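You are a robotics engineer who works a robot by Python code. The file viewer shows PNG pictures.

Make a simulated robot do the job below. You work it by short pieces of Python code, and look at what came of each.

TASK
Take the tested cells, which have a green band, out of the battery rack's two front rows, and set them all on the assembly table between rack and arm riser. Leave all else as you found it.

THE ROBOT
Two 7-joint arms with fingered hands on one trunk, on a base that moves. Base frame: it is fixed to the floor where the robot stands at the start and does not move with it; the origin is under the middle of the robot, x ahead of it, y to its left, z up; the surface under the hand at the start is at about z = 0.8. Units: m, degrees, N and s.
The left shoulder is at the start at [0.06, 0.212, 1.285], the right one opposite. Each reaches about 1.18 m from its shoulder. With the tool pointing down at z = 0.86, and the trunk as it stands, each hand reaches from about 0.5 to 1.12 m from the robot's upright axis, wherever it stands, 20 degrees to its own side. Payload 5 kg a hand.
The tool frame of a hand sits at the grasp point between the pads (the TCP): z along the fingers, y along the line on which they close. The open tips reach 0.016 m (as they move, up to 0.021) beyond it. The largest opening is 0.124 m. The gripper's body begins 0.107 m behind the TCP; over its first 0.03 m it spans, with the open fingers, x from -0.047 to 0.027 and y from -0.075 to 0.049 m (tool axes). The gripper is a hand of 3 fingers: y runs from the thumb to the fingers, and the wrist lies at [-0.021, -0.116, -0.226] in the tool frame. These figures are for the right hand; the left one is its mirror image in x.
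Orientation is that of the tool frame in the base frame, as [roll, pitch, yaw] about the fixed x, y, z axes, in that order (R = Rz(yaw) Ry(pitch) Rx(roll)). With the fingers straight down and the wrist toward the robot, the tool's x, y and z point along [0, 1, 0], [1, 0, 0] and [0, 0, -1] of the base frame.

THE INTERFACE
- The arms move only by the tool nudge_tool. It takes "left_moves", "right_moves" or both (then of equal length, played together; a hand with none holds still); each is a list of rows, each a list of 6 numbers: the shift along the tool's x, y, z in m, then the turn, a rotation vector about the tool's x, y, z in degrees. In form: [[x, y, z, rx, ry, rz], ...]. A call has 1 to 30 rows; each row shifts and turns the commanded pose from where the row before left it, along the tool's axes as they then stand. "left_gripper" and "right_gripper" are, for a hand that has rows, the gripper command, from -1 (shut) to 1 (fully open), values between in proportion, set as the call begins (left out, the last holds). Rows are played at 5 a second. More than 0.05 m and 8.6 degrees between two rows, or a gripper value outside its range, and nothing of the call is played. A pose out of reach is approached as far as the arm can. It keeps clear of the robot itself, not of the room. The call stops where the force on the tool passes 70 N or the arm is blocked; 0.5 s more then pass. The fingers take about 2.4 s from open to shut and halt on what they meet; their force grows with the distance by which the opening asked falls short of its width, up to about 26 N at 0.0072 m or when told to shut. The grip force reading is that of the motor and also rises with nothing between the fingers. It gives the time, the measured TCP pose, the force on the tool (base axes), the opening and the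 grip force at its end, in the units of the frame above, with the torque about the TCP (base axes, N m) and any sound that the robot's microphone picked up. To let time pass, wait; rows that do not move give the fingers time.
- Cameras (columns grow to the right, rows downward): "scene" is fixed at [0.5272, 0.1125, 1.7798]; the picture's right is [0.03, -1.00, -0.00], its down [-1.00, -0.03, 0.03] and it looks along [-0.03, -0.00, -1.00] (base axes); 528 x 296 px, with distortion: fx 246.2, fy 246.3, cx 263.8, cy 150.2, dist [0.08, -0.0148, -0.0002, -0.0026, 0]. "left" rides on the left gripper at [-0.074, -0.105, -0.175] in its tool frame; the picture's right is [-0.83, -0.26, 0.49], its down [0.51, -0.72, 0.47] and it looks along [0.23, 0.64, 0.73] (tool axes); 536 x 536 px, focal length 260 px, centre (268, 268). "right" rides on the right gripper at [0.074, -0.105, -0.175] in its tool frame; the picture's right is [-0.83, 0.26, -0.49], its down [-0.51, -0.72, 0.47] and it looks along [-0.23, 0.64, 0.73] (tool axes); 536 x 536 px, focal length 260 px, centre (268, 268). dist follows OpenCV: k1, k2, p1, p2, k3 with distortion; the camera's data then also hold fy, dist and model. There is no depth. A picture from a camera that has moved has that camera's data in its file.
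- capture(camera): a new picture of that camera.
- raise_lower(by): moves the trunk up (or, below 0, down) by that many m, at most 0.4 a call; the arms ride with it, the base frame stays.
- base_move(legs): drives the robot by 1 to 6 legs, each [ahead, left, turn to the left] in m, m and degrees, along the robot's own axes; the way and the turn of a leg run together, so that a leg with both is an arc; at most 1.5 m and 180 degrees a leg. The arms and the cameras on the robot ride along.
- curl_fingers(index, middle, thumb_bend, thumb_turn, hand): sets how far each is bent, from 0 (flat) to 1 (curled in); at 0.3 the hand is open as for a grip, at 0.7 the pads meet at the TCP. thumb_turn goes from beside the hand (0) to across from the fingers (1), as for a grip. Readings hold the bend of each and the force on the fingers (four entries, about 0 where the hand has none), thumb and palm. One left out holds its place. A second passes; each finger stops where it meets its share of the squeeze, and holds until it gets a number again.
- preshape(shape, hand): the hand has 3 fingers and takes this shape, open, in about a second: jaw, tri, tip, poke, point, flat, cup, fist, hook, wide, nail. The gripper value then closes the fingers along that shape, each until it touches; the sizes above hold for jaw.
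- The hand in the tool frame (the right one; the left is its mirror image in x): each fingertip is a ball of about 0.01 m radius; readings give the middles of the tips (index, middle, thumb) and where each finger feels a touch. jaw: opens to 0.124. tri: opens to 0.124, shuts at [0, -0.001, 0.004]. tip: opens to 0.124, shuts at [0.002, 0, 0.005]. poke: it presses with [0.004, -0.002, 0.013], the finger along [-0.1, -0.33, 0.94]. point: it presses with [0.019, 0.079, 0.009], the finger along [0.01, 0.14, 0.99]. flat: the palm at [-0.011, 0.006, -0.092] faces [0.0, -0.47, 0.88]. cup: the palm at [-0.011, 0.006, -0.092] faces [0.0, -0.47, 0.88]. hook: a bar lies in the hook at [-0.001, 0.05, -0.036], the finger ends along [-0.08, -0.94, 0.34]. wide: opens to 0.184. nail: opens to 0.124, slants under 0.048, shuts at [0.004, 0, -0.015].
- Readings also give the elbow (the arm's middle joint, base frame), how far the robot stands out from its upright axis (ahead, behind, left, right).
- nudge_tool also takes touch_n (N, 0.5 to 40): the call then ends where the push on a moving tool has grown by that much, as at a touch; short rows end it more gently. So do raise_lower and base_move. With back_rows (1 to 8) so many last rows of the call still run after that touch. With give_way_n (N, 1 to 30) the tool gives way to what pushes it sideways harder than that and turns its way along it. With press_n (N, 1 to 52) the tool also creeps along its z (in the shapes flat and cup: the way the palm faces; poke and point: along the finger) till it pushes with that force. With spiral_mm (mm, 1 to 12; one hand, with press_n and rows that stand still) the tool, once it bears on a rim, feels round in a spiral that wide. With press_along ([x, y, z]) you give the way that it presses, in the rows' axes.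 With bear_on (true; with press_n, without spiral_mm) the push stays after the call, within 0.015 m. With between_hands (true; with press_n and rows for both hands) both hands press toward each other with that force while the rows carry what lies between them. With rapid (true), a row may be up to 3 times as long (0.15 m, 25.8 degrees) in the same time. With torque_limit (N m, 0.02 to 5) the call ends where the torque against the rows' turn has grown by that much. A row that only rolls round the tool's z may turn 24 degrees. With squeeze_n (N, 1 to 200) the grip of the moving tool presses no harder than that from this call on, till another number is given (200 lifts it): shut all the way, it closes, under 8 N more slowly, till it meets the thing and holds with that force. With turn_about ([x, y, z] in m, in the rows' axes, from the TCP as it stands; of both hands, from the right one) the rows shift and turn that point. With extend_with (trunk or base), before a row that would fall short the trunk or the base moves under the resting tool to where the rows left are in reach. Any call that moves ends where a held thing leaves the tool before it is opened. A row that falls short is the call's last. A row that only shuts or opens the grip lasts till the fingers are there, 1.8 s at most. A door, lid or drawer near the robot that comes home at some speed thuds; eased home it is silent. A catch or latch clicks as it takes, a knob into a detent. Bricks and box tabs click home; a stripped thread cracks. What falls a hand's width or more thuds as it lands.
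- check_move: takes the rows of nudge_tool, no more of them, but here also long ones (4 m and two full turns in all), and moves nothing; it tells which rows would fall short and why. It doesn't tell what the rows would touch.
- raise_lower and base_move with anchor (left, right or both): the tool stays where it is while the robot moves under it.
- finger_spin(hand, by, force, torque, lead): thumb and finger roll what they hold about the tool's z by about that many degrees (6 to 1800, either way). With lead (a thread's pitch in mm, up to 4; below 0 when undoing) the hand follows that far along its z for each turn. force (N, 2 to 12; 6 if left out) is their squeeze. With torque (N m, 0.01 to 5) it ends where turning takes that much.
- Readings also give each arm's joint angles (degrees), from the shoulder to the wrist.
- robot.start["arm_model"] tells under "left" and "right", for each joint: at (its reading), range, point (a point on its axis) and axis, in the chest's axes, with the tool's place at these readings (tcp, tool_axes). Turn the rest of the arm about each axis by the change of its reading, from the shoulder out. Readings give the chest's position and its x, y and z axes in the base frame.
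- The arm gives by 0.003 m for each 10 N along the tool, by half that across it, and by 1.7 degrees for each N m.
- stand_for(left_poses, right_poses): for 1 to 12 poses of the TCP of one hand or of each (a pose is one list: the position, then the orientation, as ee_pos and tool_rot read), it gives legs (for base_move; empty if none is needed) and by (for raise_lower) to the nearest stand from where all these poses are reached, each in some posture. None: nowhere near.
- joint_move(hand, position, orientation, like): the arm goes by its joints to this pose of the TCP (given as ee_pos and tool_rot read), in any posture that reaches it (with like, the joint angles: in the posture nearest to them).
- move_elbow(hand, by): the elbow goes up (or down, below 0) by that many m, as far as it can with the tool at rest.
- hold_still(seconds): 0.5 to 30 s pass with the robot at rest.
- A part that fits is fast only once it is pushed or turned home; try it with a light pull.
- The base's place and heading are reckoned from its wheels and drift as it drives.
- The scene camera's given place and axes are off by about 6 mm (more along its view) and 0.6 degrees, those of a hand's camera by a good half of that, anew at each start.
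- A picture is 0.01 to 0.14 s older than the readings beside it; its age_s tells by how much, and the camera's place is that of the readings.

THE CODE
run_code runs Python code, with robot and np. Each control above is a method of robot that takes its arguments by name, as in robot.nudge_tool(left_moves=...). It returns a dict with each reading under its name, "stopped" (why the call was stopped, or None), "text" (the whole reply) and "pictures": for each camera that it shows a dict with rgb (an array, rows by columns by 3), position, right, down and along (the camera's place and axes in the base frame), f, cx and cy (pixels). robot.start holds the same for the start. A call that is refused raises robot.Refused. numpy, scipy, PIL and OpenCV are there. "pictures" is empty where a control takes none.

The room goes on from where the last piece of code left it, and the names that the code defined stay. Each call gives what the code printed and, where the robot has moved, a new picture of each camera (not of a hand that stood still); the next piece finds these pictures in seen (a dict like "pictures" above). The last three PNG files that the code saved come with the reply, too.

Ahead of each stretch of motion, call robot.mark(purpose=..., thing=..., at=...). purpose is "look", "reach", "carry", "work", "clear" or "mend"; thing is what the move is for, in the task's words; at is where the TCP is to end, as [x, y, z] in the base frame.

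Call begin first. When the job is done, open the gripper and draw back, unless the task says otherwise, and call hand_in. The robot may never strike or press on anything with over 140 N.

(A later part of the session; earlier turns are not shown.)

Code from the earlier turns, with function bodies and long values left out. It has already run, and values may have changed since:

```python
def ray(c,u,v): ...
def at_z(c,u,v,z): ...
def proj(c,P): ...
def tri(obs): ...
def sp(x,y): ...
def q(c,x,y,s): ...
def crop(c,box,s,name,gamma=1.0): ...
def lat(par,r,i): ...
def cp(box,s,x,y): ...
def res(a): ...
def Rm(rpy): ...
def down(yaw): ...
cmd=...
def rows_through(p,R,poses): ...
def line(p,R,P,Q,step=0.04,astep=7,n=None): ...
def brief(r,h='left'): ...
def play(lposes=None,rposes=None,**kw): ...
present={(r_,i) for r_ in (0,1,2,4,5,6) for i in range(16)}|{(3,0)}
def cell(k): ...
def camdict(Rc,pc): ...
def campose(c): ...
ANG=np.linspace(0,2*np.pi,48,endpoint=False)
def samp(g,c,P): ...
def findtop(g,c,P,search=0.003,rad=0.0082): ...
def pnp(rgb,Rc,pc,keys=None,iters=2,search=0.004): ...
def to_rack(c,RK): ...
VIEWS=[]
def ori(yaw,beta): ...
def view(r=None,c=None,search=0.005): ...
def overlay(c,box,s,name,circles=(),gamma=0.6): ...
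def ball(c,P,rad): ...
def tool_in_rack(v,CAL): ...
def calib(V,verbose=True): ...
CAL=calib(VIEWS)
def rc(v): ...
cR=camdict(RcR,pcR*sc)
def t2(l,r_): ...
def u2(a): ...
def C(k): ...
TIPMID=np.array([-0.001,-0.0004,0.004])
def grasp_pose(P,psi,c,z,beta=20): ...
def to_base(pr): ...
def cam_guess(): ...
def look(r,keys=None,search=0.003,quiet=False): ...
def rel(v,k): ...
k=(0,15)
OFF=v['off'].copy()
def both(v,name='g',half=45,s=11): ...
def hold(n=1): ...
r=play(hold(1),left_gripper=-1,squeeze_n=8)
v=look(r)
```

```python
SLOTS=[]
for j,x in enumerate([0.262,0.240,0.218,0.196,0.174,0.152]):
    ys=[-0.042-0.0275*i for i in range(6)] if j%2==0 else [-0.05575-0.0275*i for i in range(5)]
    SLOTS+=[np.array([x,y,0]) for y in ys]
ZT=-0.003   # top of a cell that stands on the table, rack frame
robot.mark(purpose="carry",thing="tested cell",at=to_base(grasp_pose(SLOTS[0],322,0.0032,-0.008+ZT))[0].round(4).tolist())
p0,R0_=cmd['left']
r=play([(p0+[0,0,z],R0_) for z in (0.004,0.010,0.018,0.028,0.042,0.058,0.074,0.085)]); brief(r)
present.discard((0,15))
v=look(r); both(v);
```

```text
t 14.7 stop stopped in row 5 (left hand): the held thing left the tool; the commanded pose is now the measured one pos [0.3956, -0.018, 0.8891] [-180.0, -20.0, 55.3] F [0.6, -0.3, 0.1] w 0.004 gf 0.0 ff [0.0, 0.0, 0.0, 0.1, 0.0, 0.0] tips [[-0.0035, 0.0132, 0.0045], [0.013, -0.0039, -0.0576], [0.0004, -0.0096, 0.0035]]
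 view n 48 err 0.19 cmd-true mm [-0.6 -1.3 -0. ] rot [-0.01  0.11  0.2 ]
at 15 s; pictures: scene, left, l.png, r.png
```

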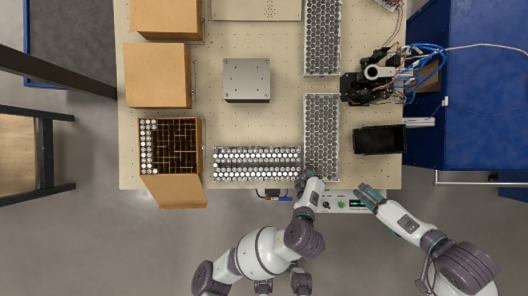

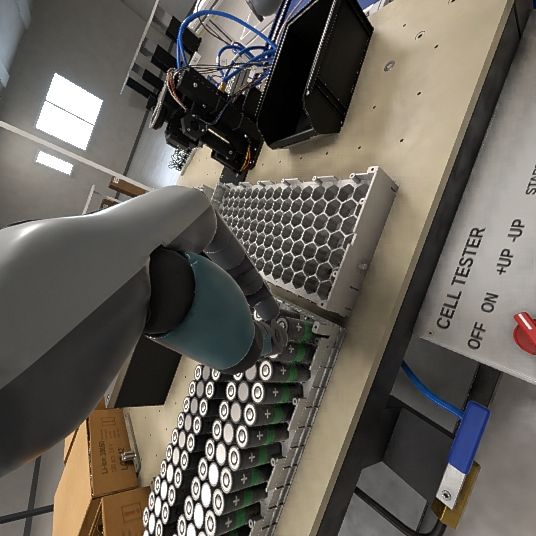

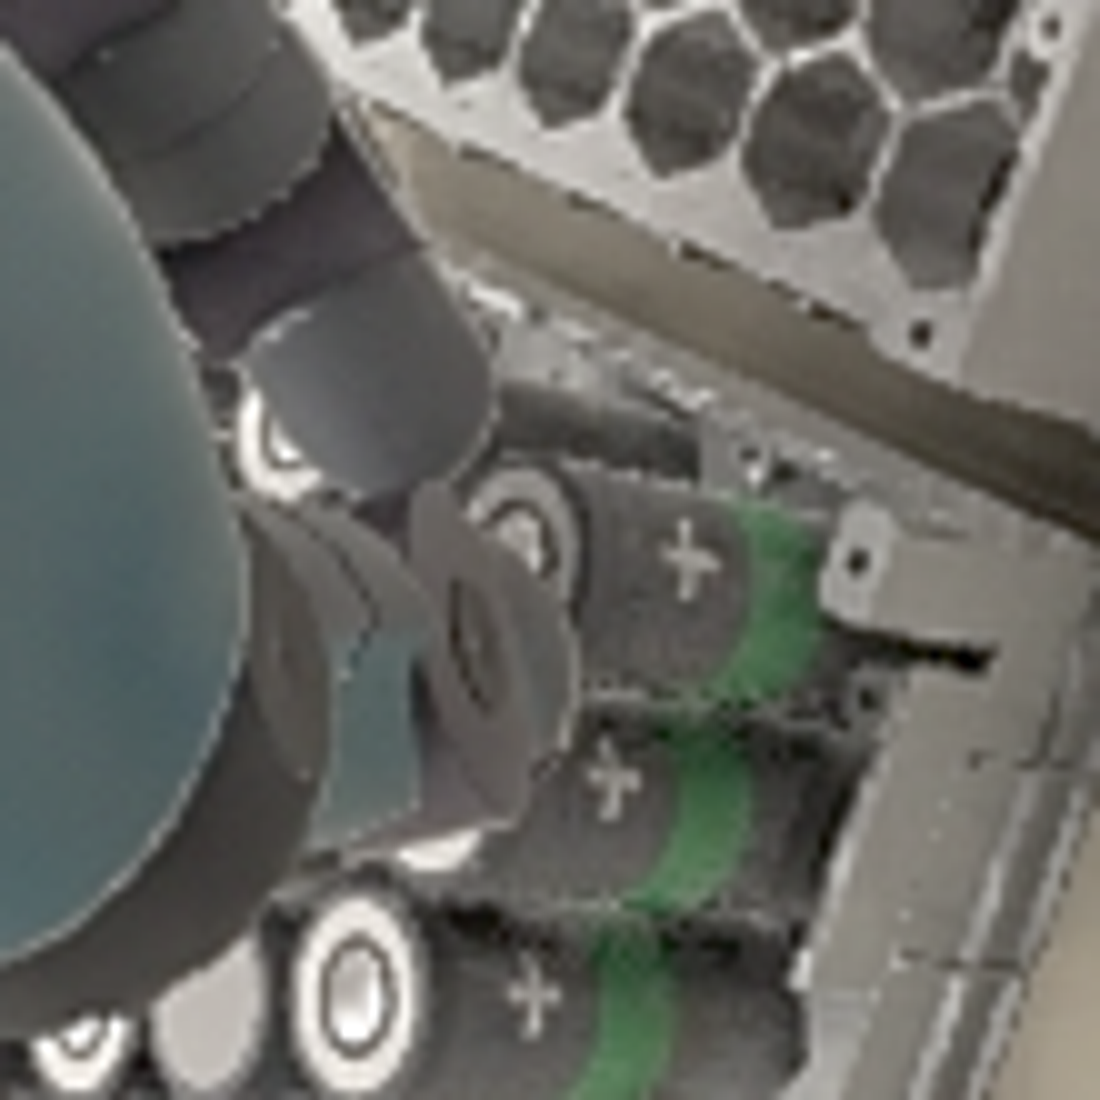

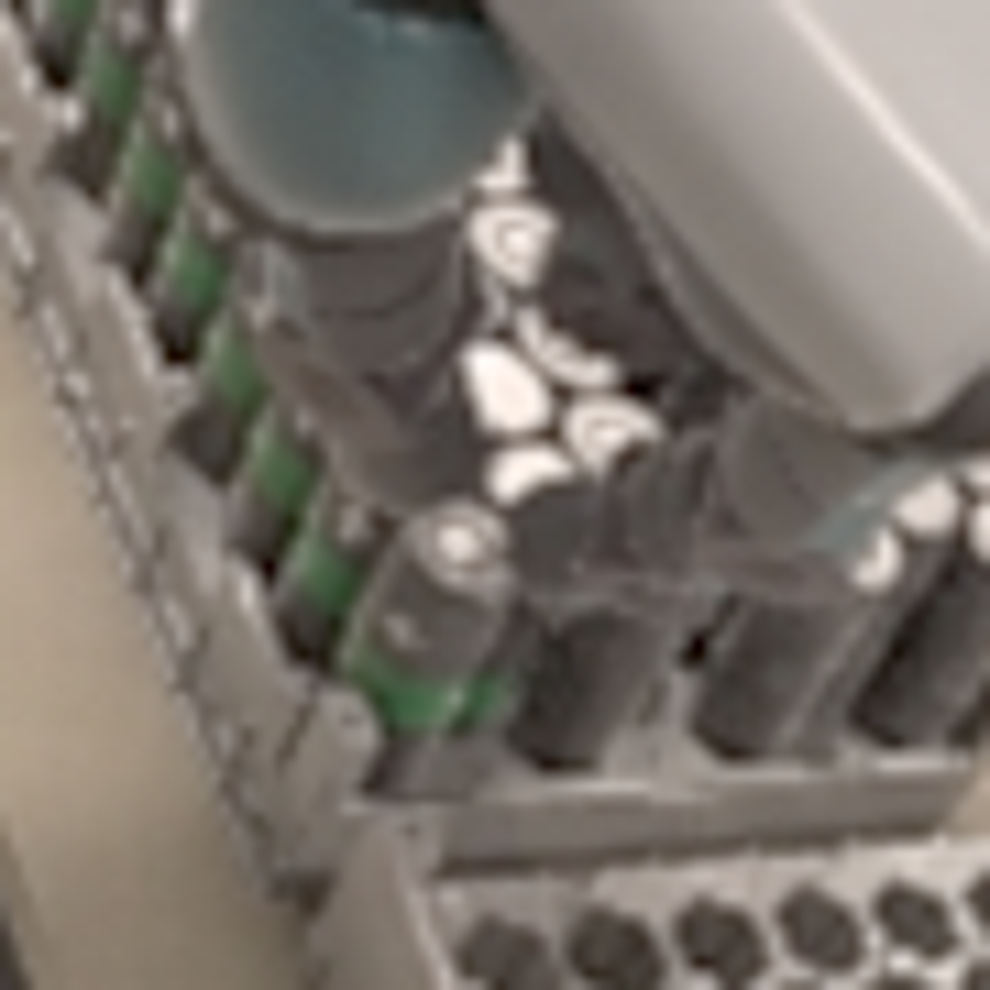

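```python
present.add((0,15))
cmd['left']=[v['tp'][0].copy(),v['tp'][1]]
OFF=v['off'].copy()
robot.mark(purpose="mend",thing="tested cell at the right end of the front row",at=to_base(grasp_pose(C(k),328,0.0,-0.014))[0].round(4).tolist())
r=play(line(*cmd['left'],*to_base(grasp_pose(C(k),328,0.0,0.013)),n=3),left_gripper=-0.64); brief(r)
v=look(r); print(rel(v,k)); OFF=v['off'].copy()
r=play(line(*cmd['left'],*to_base(grasp_pose(C(k),328,0.0,-0.014)),step=0.006),touch_n=3); brief(r)
v=look(r); print(rel(v,k)); both(v);
```

```text
t 15.8 stop None pos [0.3978, -0.0166, 0.8884] [180.0, -20.0, 61.9] F [0.3, -0.3, 0.2] w 0.0226 gf 0.0 ff [0.0, 0.0, 0.0, 0.0, 0.1, 0.1] tips [[-0.0023, 0.0216, 0.0056], [0.013, -0.0039, -0.0576], [0.0004, -0.0219, 0.0036]]
 view n 51 err 0.21 cmd-true mm [-0.4 -0.8 -0.4] rot [-0.12  0.22  0.38]
['index: r 22.0 ang 327 z 11.4', 'thumb: r 21.5 ang 149 z 14.3']
t 17.3 stop None pos [0.3979, -0.0166, 0.8603] [180.0, -20.0, 61.9] F [0.5, -0.7, 0.5] w 0.0226 gf 0.1 ff [0.0, 0.0, 0.0, 0.0, 0.0, 0.0] tips [[-0.0023, 0.0216, 0.0056], [0.013, -0.0039, -0.0576], [0.0004, -0.0219, 0.0036]]
 view n 47 err 0.21 cmd-true mm [ 0.1 -0.2 -0.6] rot [-0.08  0.26  0.38]
['index: r 21.9 ang 326 z -15.8', 'thumb: r 21.7 ang 149 z -12.9']
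at 17 s; pictures: scene, left, l.png, r.png
```

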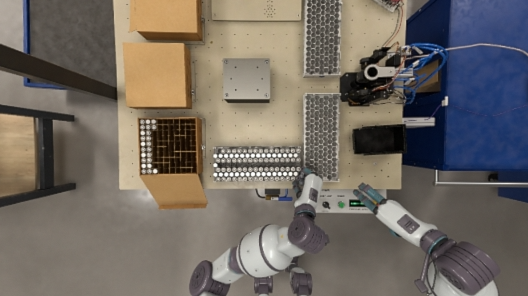

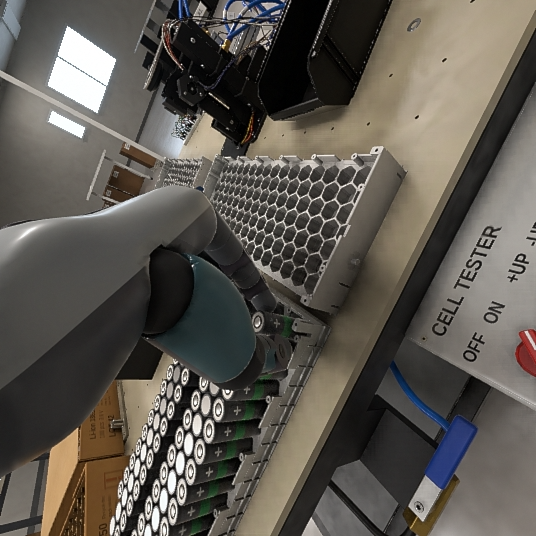

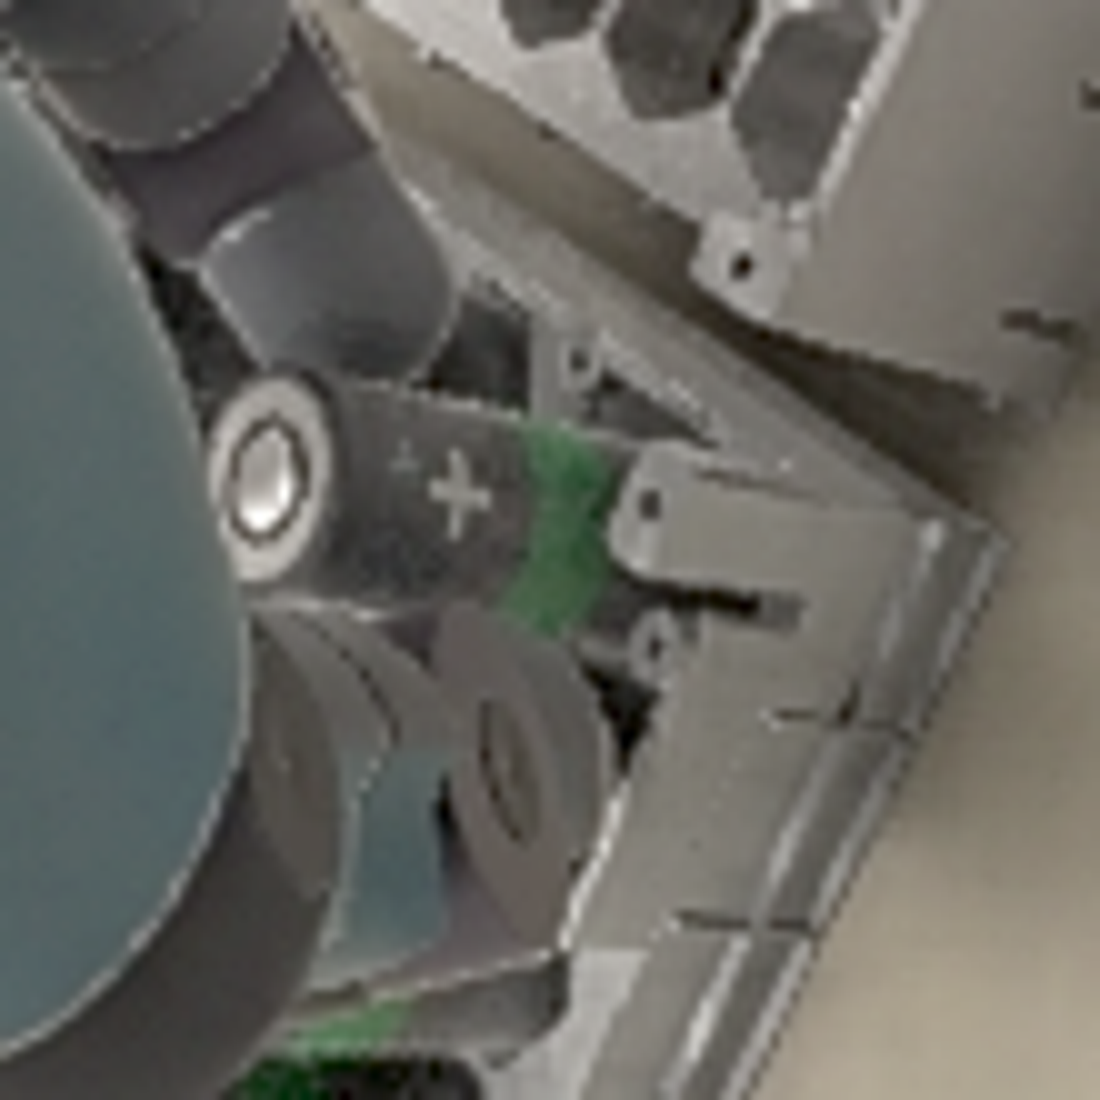

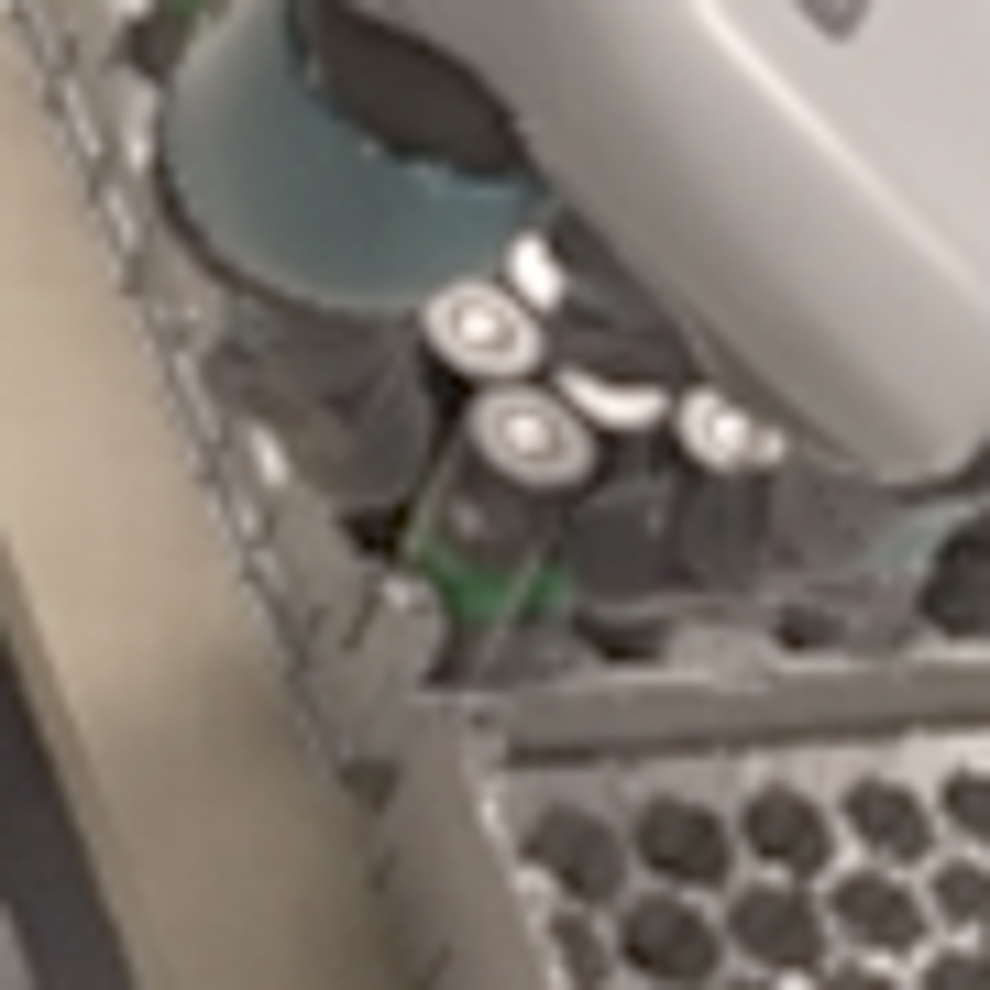

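```python
r=play(hold(1),left_gripper=-1,squeeze_n=14); brief(r)
v=look(r); print(rel(v,k))
robot.mark(purpose="work",thing="tested cell",at=(cmd['left'][0]+[0,0,0.004]).round(4).tolist())
p0,R0_=cmd['left']
r=play([(p0+[0,0,z],R0_) for z in (0.002,0.004,0.004,0.004,0.004)]); brief(r)
v=look(r); print(rel(v,k)); both(v);
```

```text
t 18.7 stop None pos [0.3982, -0.0166, 0.8602] [180.0, -20.0, 61.9] F [0.9, -0.2, 0.0] w 0.0151 gf 14.0 ff [12.0, 0.0, 0.0, 0.0, 11.5, 0.0] tips [[-0.003, 0.0159, 0.0047], [0.0135, -0.0047, -0.0645], [0.0, -0.016, 0.0023]]
    left_mean force [0.3, -0.2, 0.17]
    left_touch [[-0.0017, 0.01, 0.0061], None, [-0.0003, -0.008, 0.003]]
    right_mean force [0.06, 0.0, 0.05]
 view n 50 err 0.23 cmd-true mm [-0.3 -0.3 -0.3] rot [-0.11  0.16  0.39]
['index: r 16.6 ang 323 z -15.5', 'thumb: r 15.4 ang 151 z -12.2']
t 19.8 stop None pos [0.3968, -0.0162, 0.8643] [180.0, -20.0, 61.9] F [-0.3, 0.0, -0.2] w 0.015 gf 13.8 ff [12.0, 0.0, 0.0, 0.0, 11.8, 0.0] tips [[-0.003, 0.0159, 0.0047], [0.0121, -0.0025, -0.071], [0.0, -0.016, 0.0023]]
    left_mean force [0.42, -0.43, -0.38]
    left_touch [[-0.001, 0.0097, 0.0057], None, [-0.0004, -0.0072, 0.0029]]
    right_mean force [-0.31, -0.05, -0.09]
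 view n 49 err 0.23 cmd-true mm [-0.7 -0.6 -0.2] rot [-0.12  0.19  0.39]
['index: r 16.8 ang 324 z -11.5', 'thumb: r 15.2 ang 149 z -8.2']
at 20 s; pictures: scene, left, l.png, r.png
```

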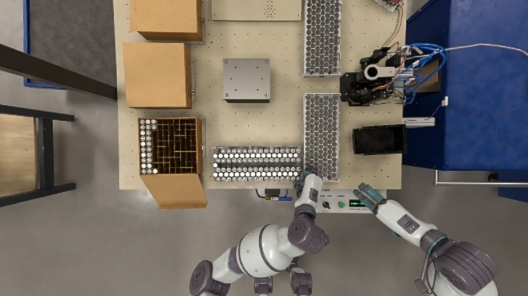

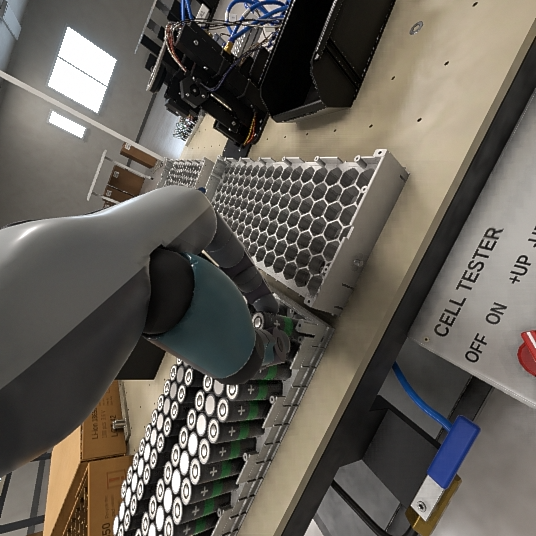

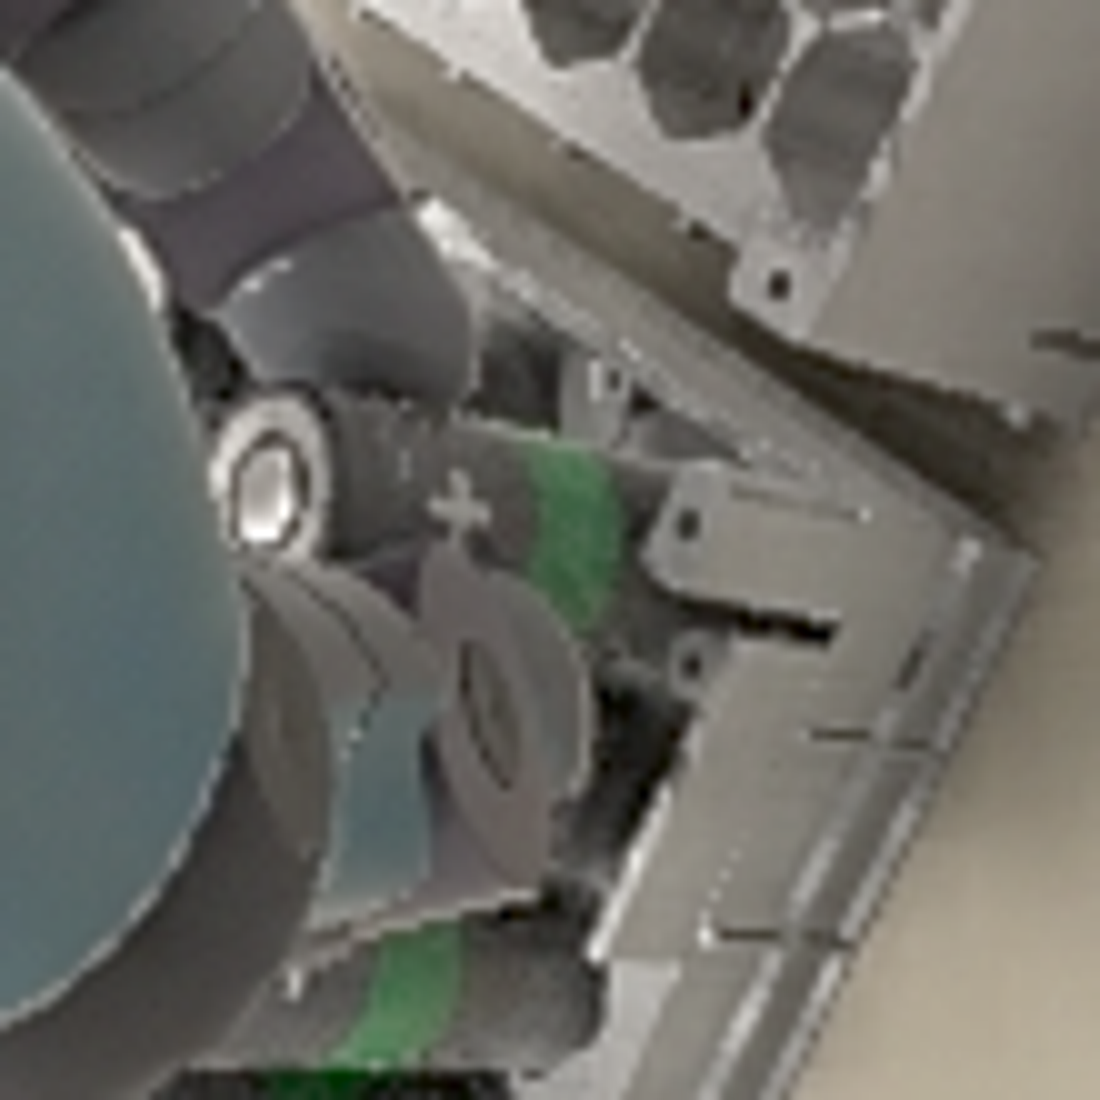

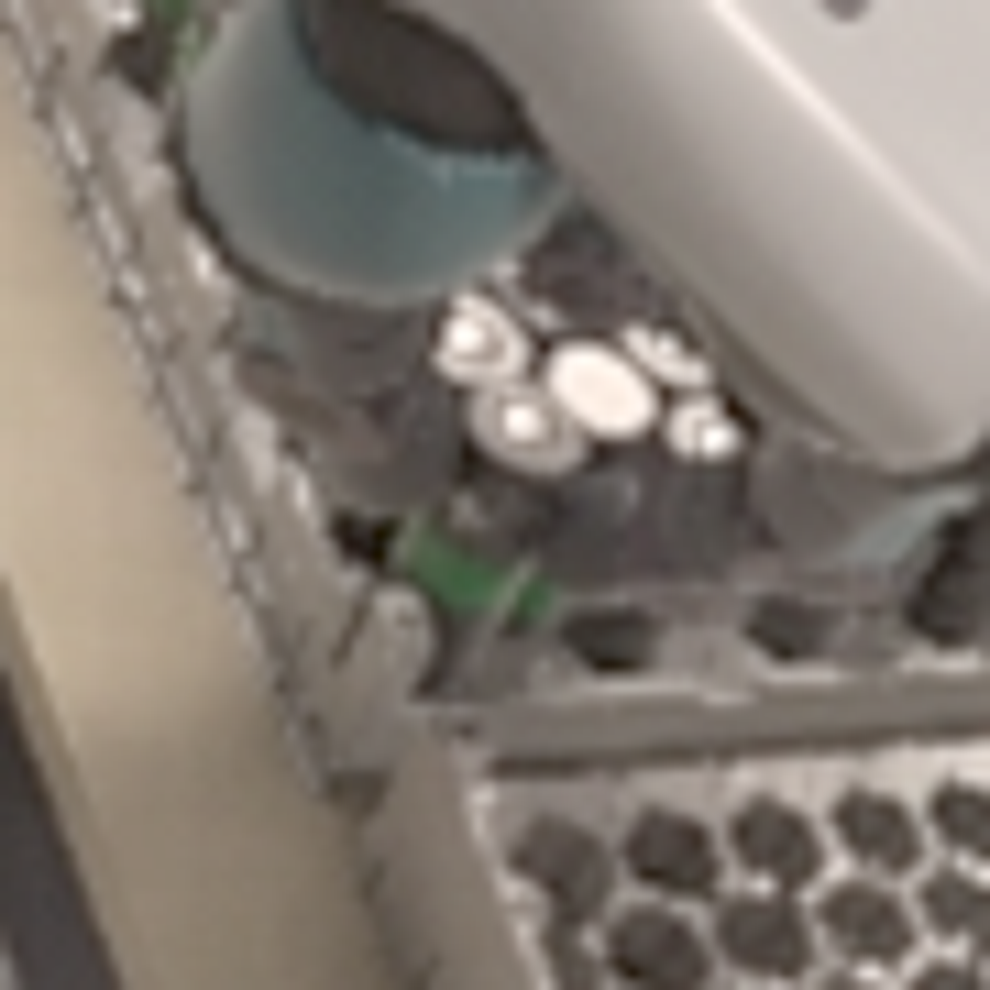

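```python
robot.mark(purpose="work",thing="tested cell",at=(p0+[0,0,-0.006]).round(4).tolist())
for z in (-0.002,-0.004,-0.006):
    r=play([(p0+[0,0,z],R0_)]*4,squeeze_n=6); brief(r)
    v=look(r); print(rel(v,k))
both(v);
```

```text
t 20.9 stop None pos [0.3962, -0.0165, 0.8599] [179.9, -20.0, 61.9] F [0.7, -1.2, 3.6] w 0.015 gf 5.9 ff [6.2, 0.0, 0.0, 0.0, 5.6, 0.0] tips [[-0.0011, 0.0169, 0.005], [0.0121, -0.0017, -0.0713], [0.0, -0.016, 0.0023]]
    left_mean force [0.68, -0.48, 2.64]
    left_touch [[-0.001, 0.0107, 0.0062], None, [0.0002, -0.008, 0.0026]]
    right_mean force [-0.23, -0.29, 0.07]
 view n 49 err 0.21 cmd-true mm [ 0.4  0.  -1.9] rot [-0.15  0.16  0.37]
['index: r 17.0 ang 327 z -15.5', 'thumb: r 15.9 ang 153 z -12.6']
t 21.8 stop None pos [0.3972, -0.0163, 0.8575] [179.9, -20.0, 61.8] F [0.1, -1.7, 3.0] w 0.0157 gf 6.3 ff [6.4, 0.1, 0.0, 0.1, 5.4, 0.0] tips [[-0.0011, 0.0169, 0.005], [0.0121, -0.0017, -0.0713], [0.0001, -0.0181, 0.0029]]
    left_mean force [0.47, -0.54, 4.15]
    left_touch [[-0.0007, 0.0095, 0.0056], None, [-0.0006, -0.0086, 0.0034]]
    right_mean force [-0.04, 0.05, -0.16]
 view n 49 err 0.21 cmd-true mm [-0.1 -0.1 -2. ] rot [-0.18  0.08  0.36]
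['index: r 17.5 ang 328 z -17.4', 'thumb: r 17.6 ang 151 z -15.0']
t 22.7 stop None pos [0.3979, -0.0174, 0.8555] [179.9, -20.0, 61.8] F [0.1, -1.9, 3.2] w 0.0158 gf 6.8 ff [6.0, 0.1, 0.0, 0.1, 5.7, 0.0] tips [[-0.0011, 0.0169, 0.005], [0.0121, -0.0017, -0.0713], [-0.0016, -0.017, 0.0032]]
    left_mean force [0.14, -1.7, 3.74]
    left_touch [[-0.0005, 0.0102, 0.0058], None, [0.0001, -0.0079, 0.0026]]
    right_mean force [0.04, 0.04, 0.03]
 view n 49 err 0.21 cmd-true mm [-0.3 -0.  -2.2] rot [-0.17  0.12  0.33]
['index: r 17.6 ang 329 z -19.2', 'thumb: r 16.3 ang 156 z -17.6']
at 23 s; pictures: scene, left, l.png, r.png
```

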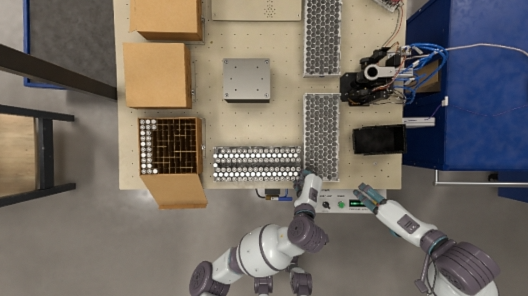

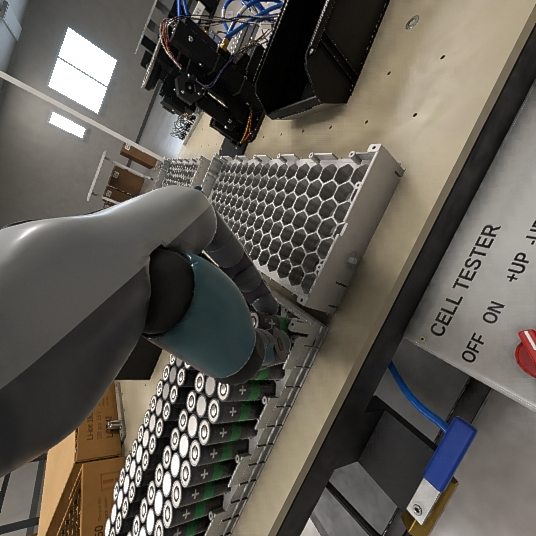

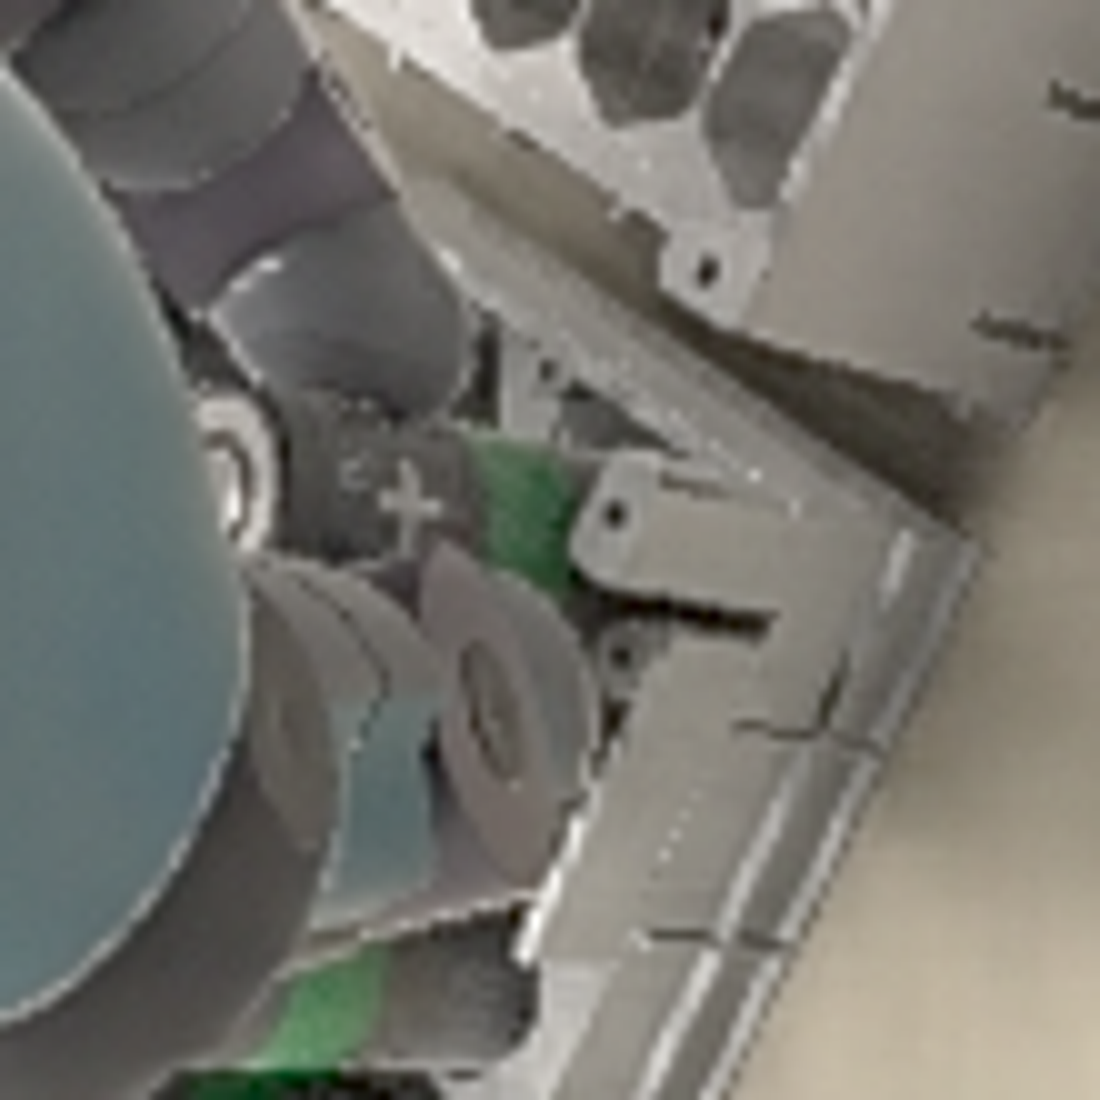

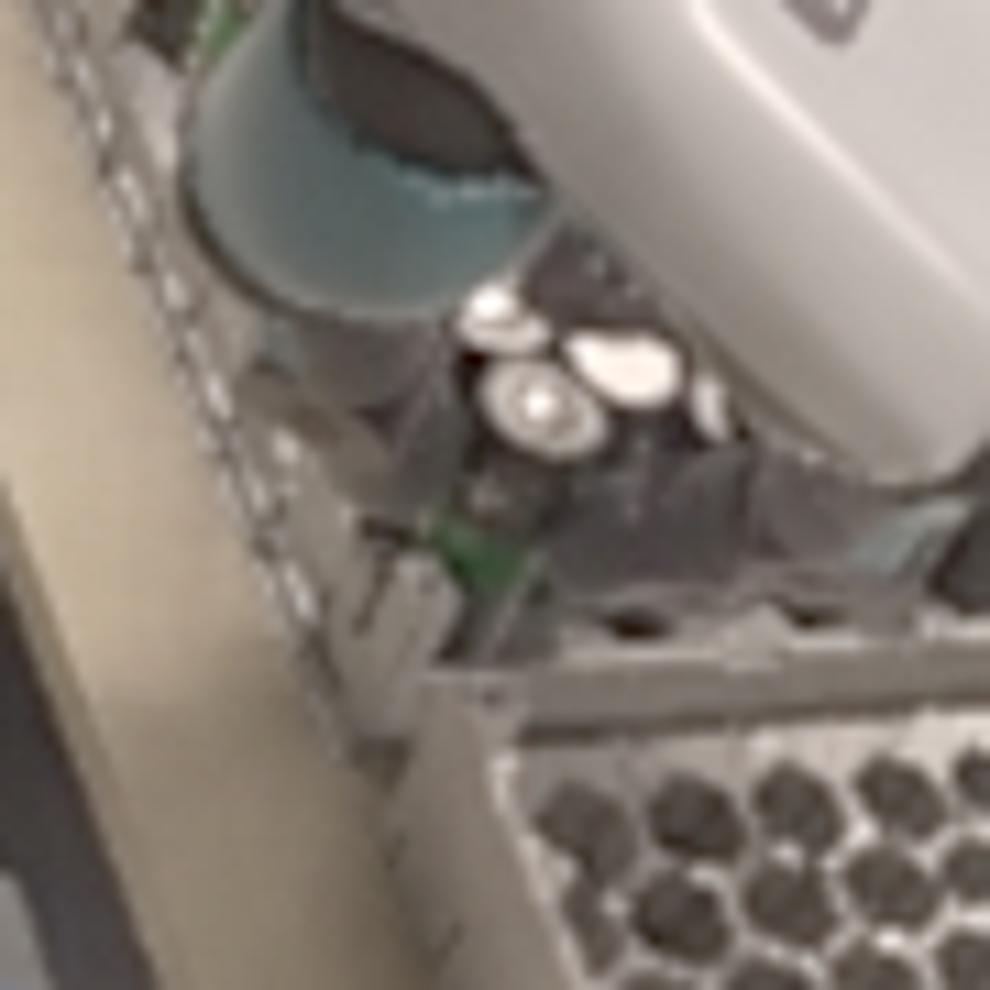

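```python
for t in (1,2):
    r=robot.hold_still(seconds=t); brief(r)
```

```text
t 23.7 stop None pos [0.3979, -0.0174, 0.8555] [179.9, -20.0, 61.8] F [-0.1, -2.0, 3.7] w 0.0158 gf 6.0 ff [6.1, 0.0, 0.0, 0.0, 5.6, 0.1] tips [[-0.0011, 0.0169, 0.005], [0.0121, -0.0017, -0.0713], [-0.0016, -0.017, 0.0032]]
    left_mean force [-0.23, -1.77, 3.46]
    left_touch [[-0.0009, 0.0102, 0.005], None, [0.0001, -0.0083, 0.003]]
    right_mean force [0.03, -0.13, -0.11]
t 25.7 stop None pos [0.3979, -0.0174, 0.8555] [179.9, -20.0, 61.8] F [-0.7, -1.4, 3.5] w 0.0158 gf 5.8 ff [6.2, 0.0, 0.1, 0.0, 5.6, 0.0] tips [[-0.0011, 0.0169, 0.005], [0.0121, -0.0017, -0.0713], [-0.0016, -0.017, 0.0032]]
    left_mean force [-0.26, -1.6, 3.73]
    left_touch [[-0.0007, 0.0103, 0.0048], None, [0.0005, -0.0074, 0.0039]]
    right_mean force [0.04, 0.14, -0.03]
at 26 s; pictures: scene
```

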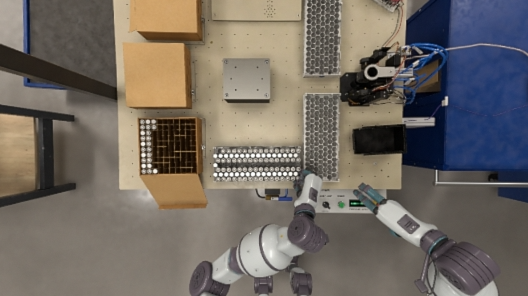

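```python
OFF=np.array([-0.0003,-0.0003,-0.0003])
D1=0.0175
robot.mark(purpose="carry",thing="tested cell",at=to_base(grasp_pose(SLOTS[0],328,0.0,-D1+ZT))[0].round(4).tolist())
p0,R0_=cmd['left']
r=play([(p0+[0,0,z],R0_) for z in (0.002,0.005,0.011,0.020,0.032,0.048,0.064,0.078,0.085)],squeeze_n=14); brief(r)
present.discard((0,15))
v=look(r,search=0.004); both(v);
```

```text
t 27.9 stop None pos [0.3972, -0.0157, 0.9389] [-179.9, -20.1, 62.0] F [-0.3, 0.0, 0.2] w 0.0154 gf 13.5 ff [11.0, 0.0, 0.0, 0.1, 11.2, 0.1] tips [[-0.0035, 0.0162, 0.0039], [0.0121, -0.0017, -0.0713], [-0.0012, -0.0164, 0.0027]]
    left_touch [[-0.0013, 0.009, 0.0049], None, [0.0007, -0.0078, 0.0025]]
 view n 58 err 0.17 cmd-true mm [-0.2 -1.3 -0. ] rot [-0.08  0.17  0.33]
at 28 s; pictures: scene, left, l.png, r.png
```

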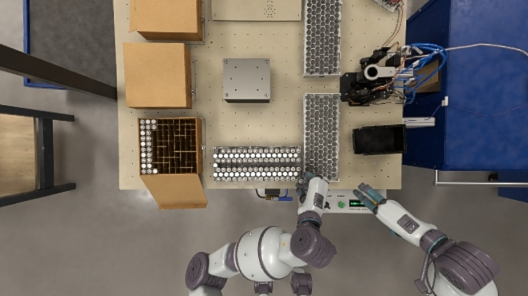

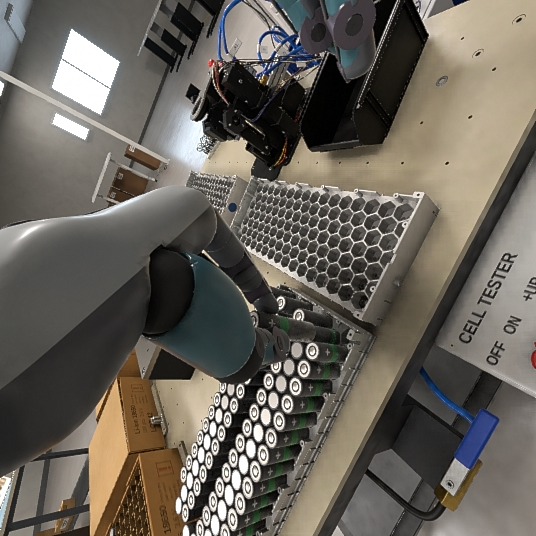

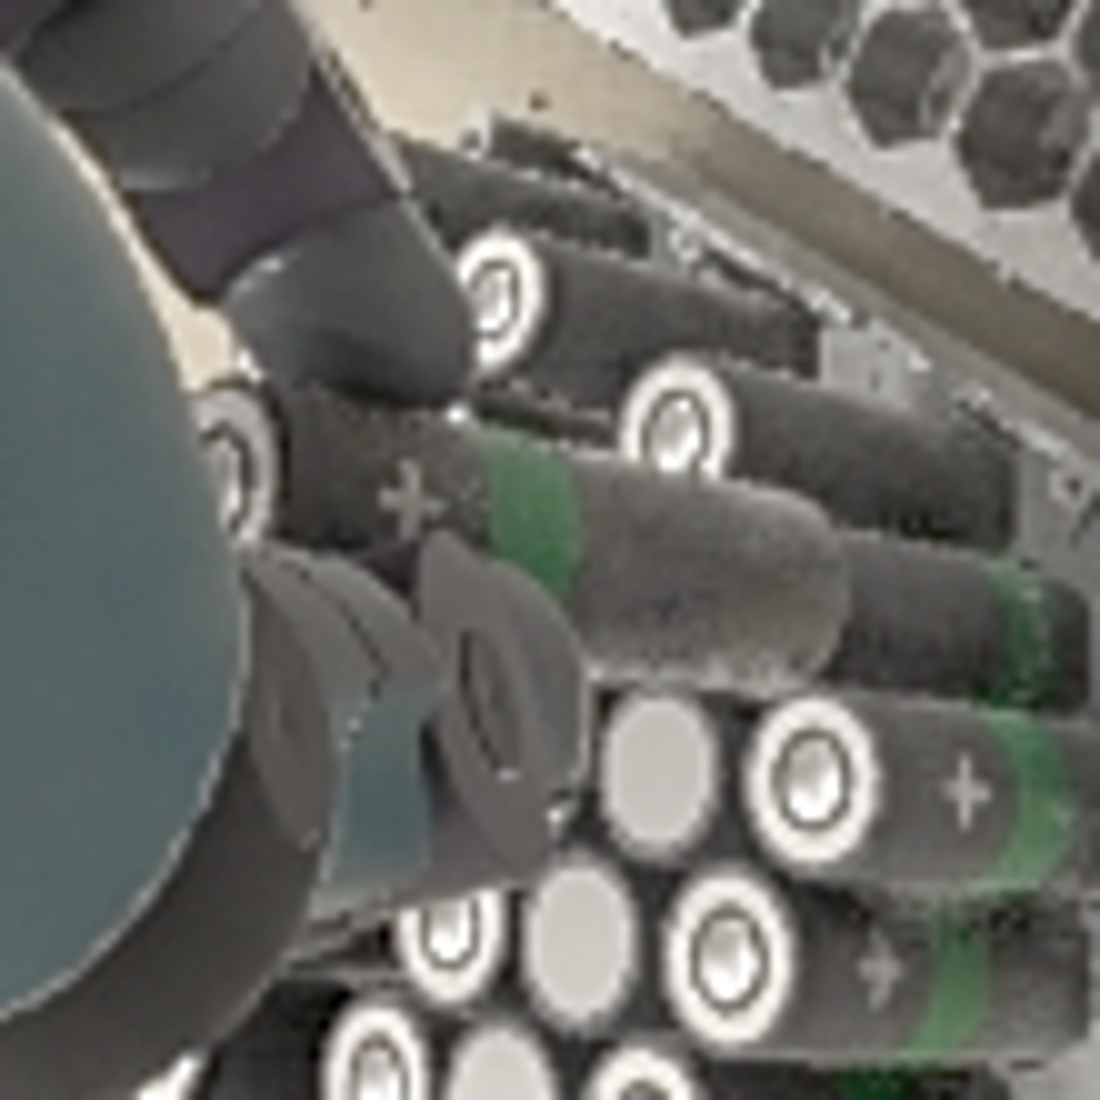

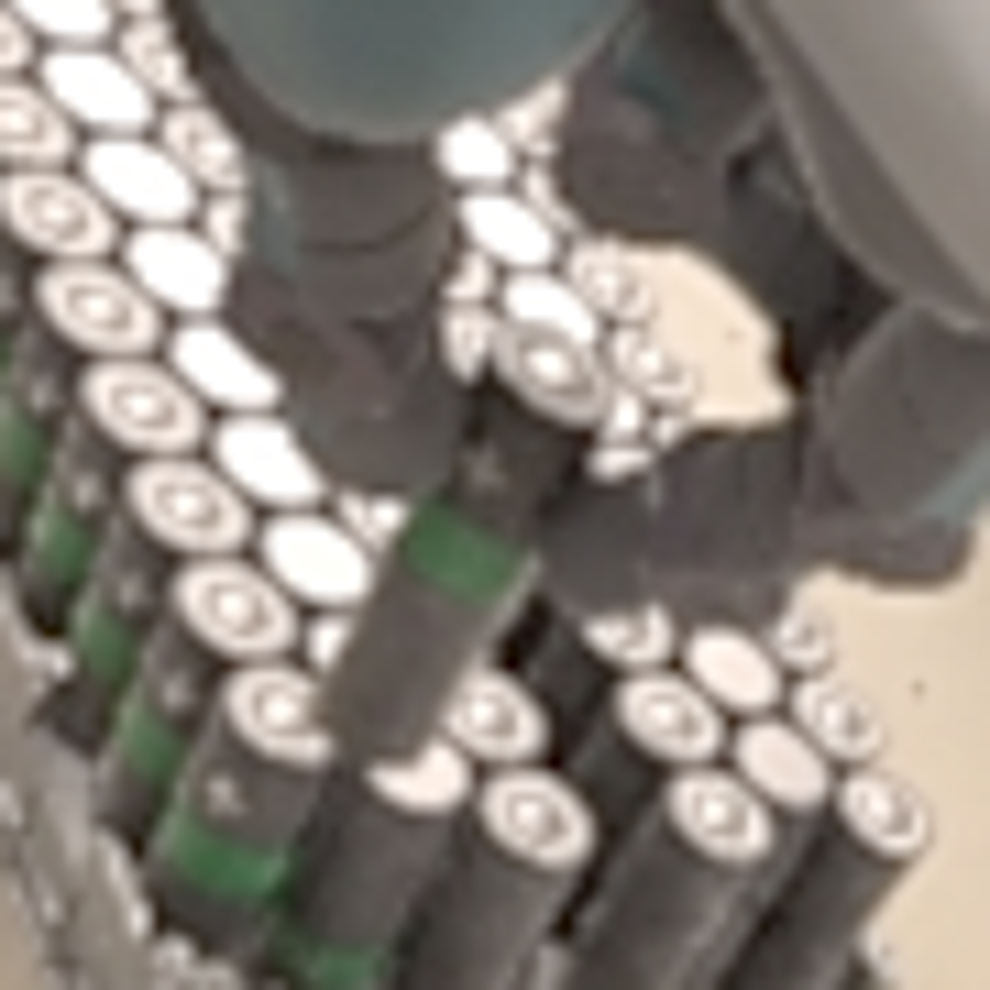

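```python
def cyl(c,top,axis=np.array([0,0,-1.]),col='red',hs=(0,0.065),rad=0.0092):
    a=np.cross(axis,[1,0,0.]);a/=np.linalg.norm(a);b=np.cross(axis,a)
    return [(proj(c,top+axis*h+rad*(np.outer(np.cos(ANG),a)+np.outer(np.sin(ANG),b))),col) for h in hs]
def showheld(v,d,c_=0.001,psi=328,right=True):
    m=v['tips'][[0,2]].mean(0); top=m+c_*u2(psi+90)+[0,0,d]
    cL=rc(v); uv=proj(cL,m)[0].round().astype(int)
    overlay(v['c'],(uv[0]-40,uv[1]-40,uv[0]+70,uv[1]+50),11,'l.png',cyl(cL,top,hs=(0,0.0235,0.0325,0.065)))
    if right:
        Rr=robot.capture(camera='right')['pictures']['right']; uv=proj(cR,m)[0].round().astype(int)
        overlay(Rr,(uv[0]-40,uv[1]-30,uv[0]+30,uv[1]+45),14,'r.png',cyl(cR,top,hs=(0,0.0235,0.0325,0.065)))
    return top
print(showheld(v,0.018)-C((0,15)))
```

```text
[-1.42629702e-04 -9.78141733e-05  8.28188413e-02]
at 28 s; pictures: l.png, r.png
```

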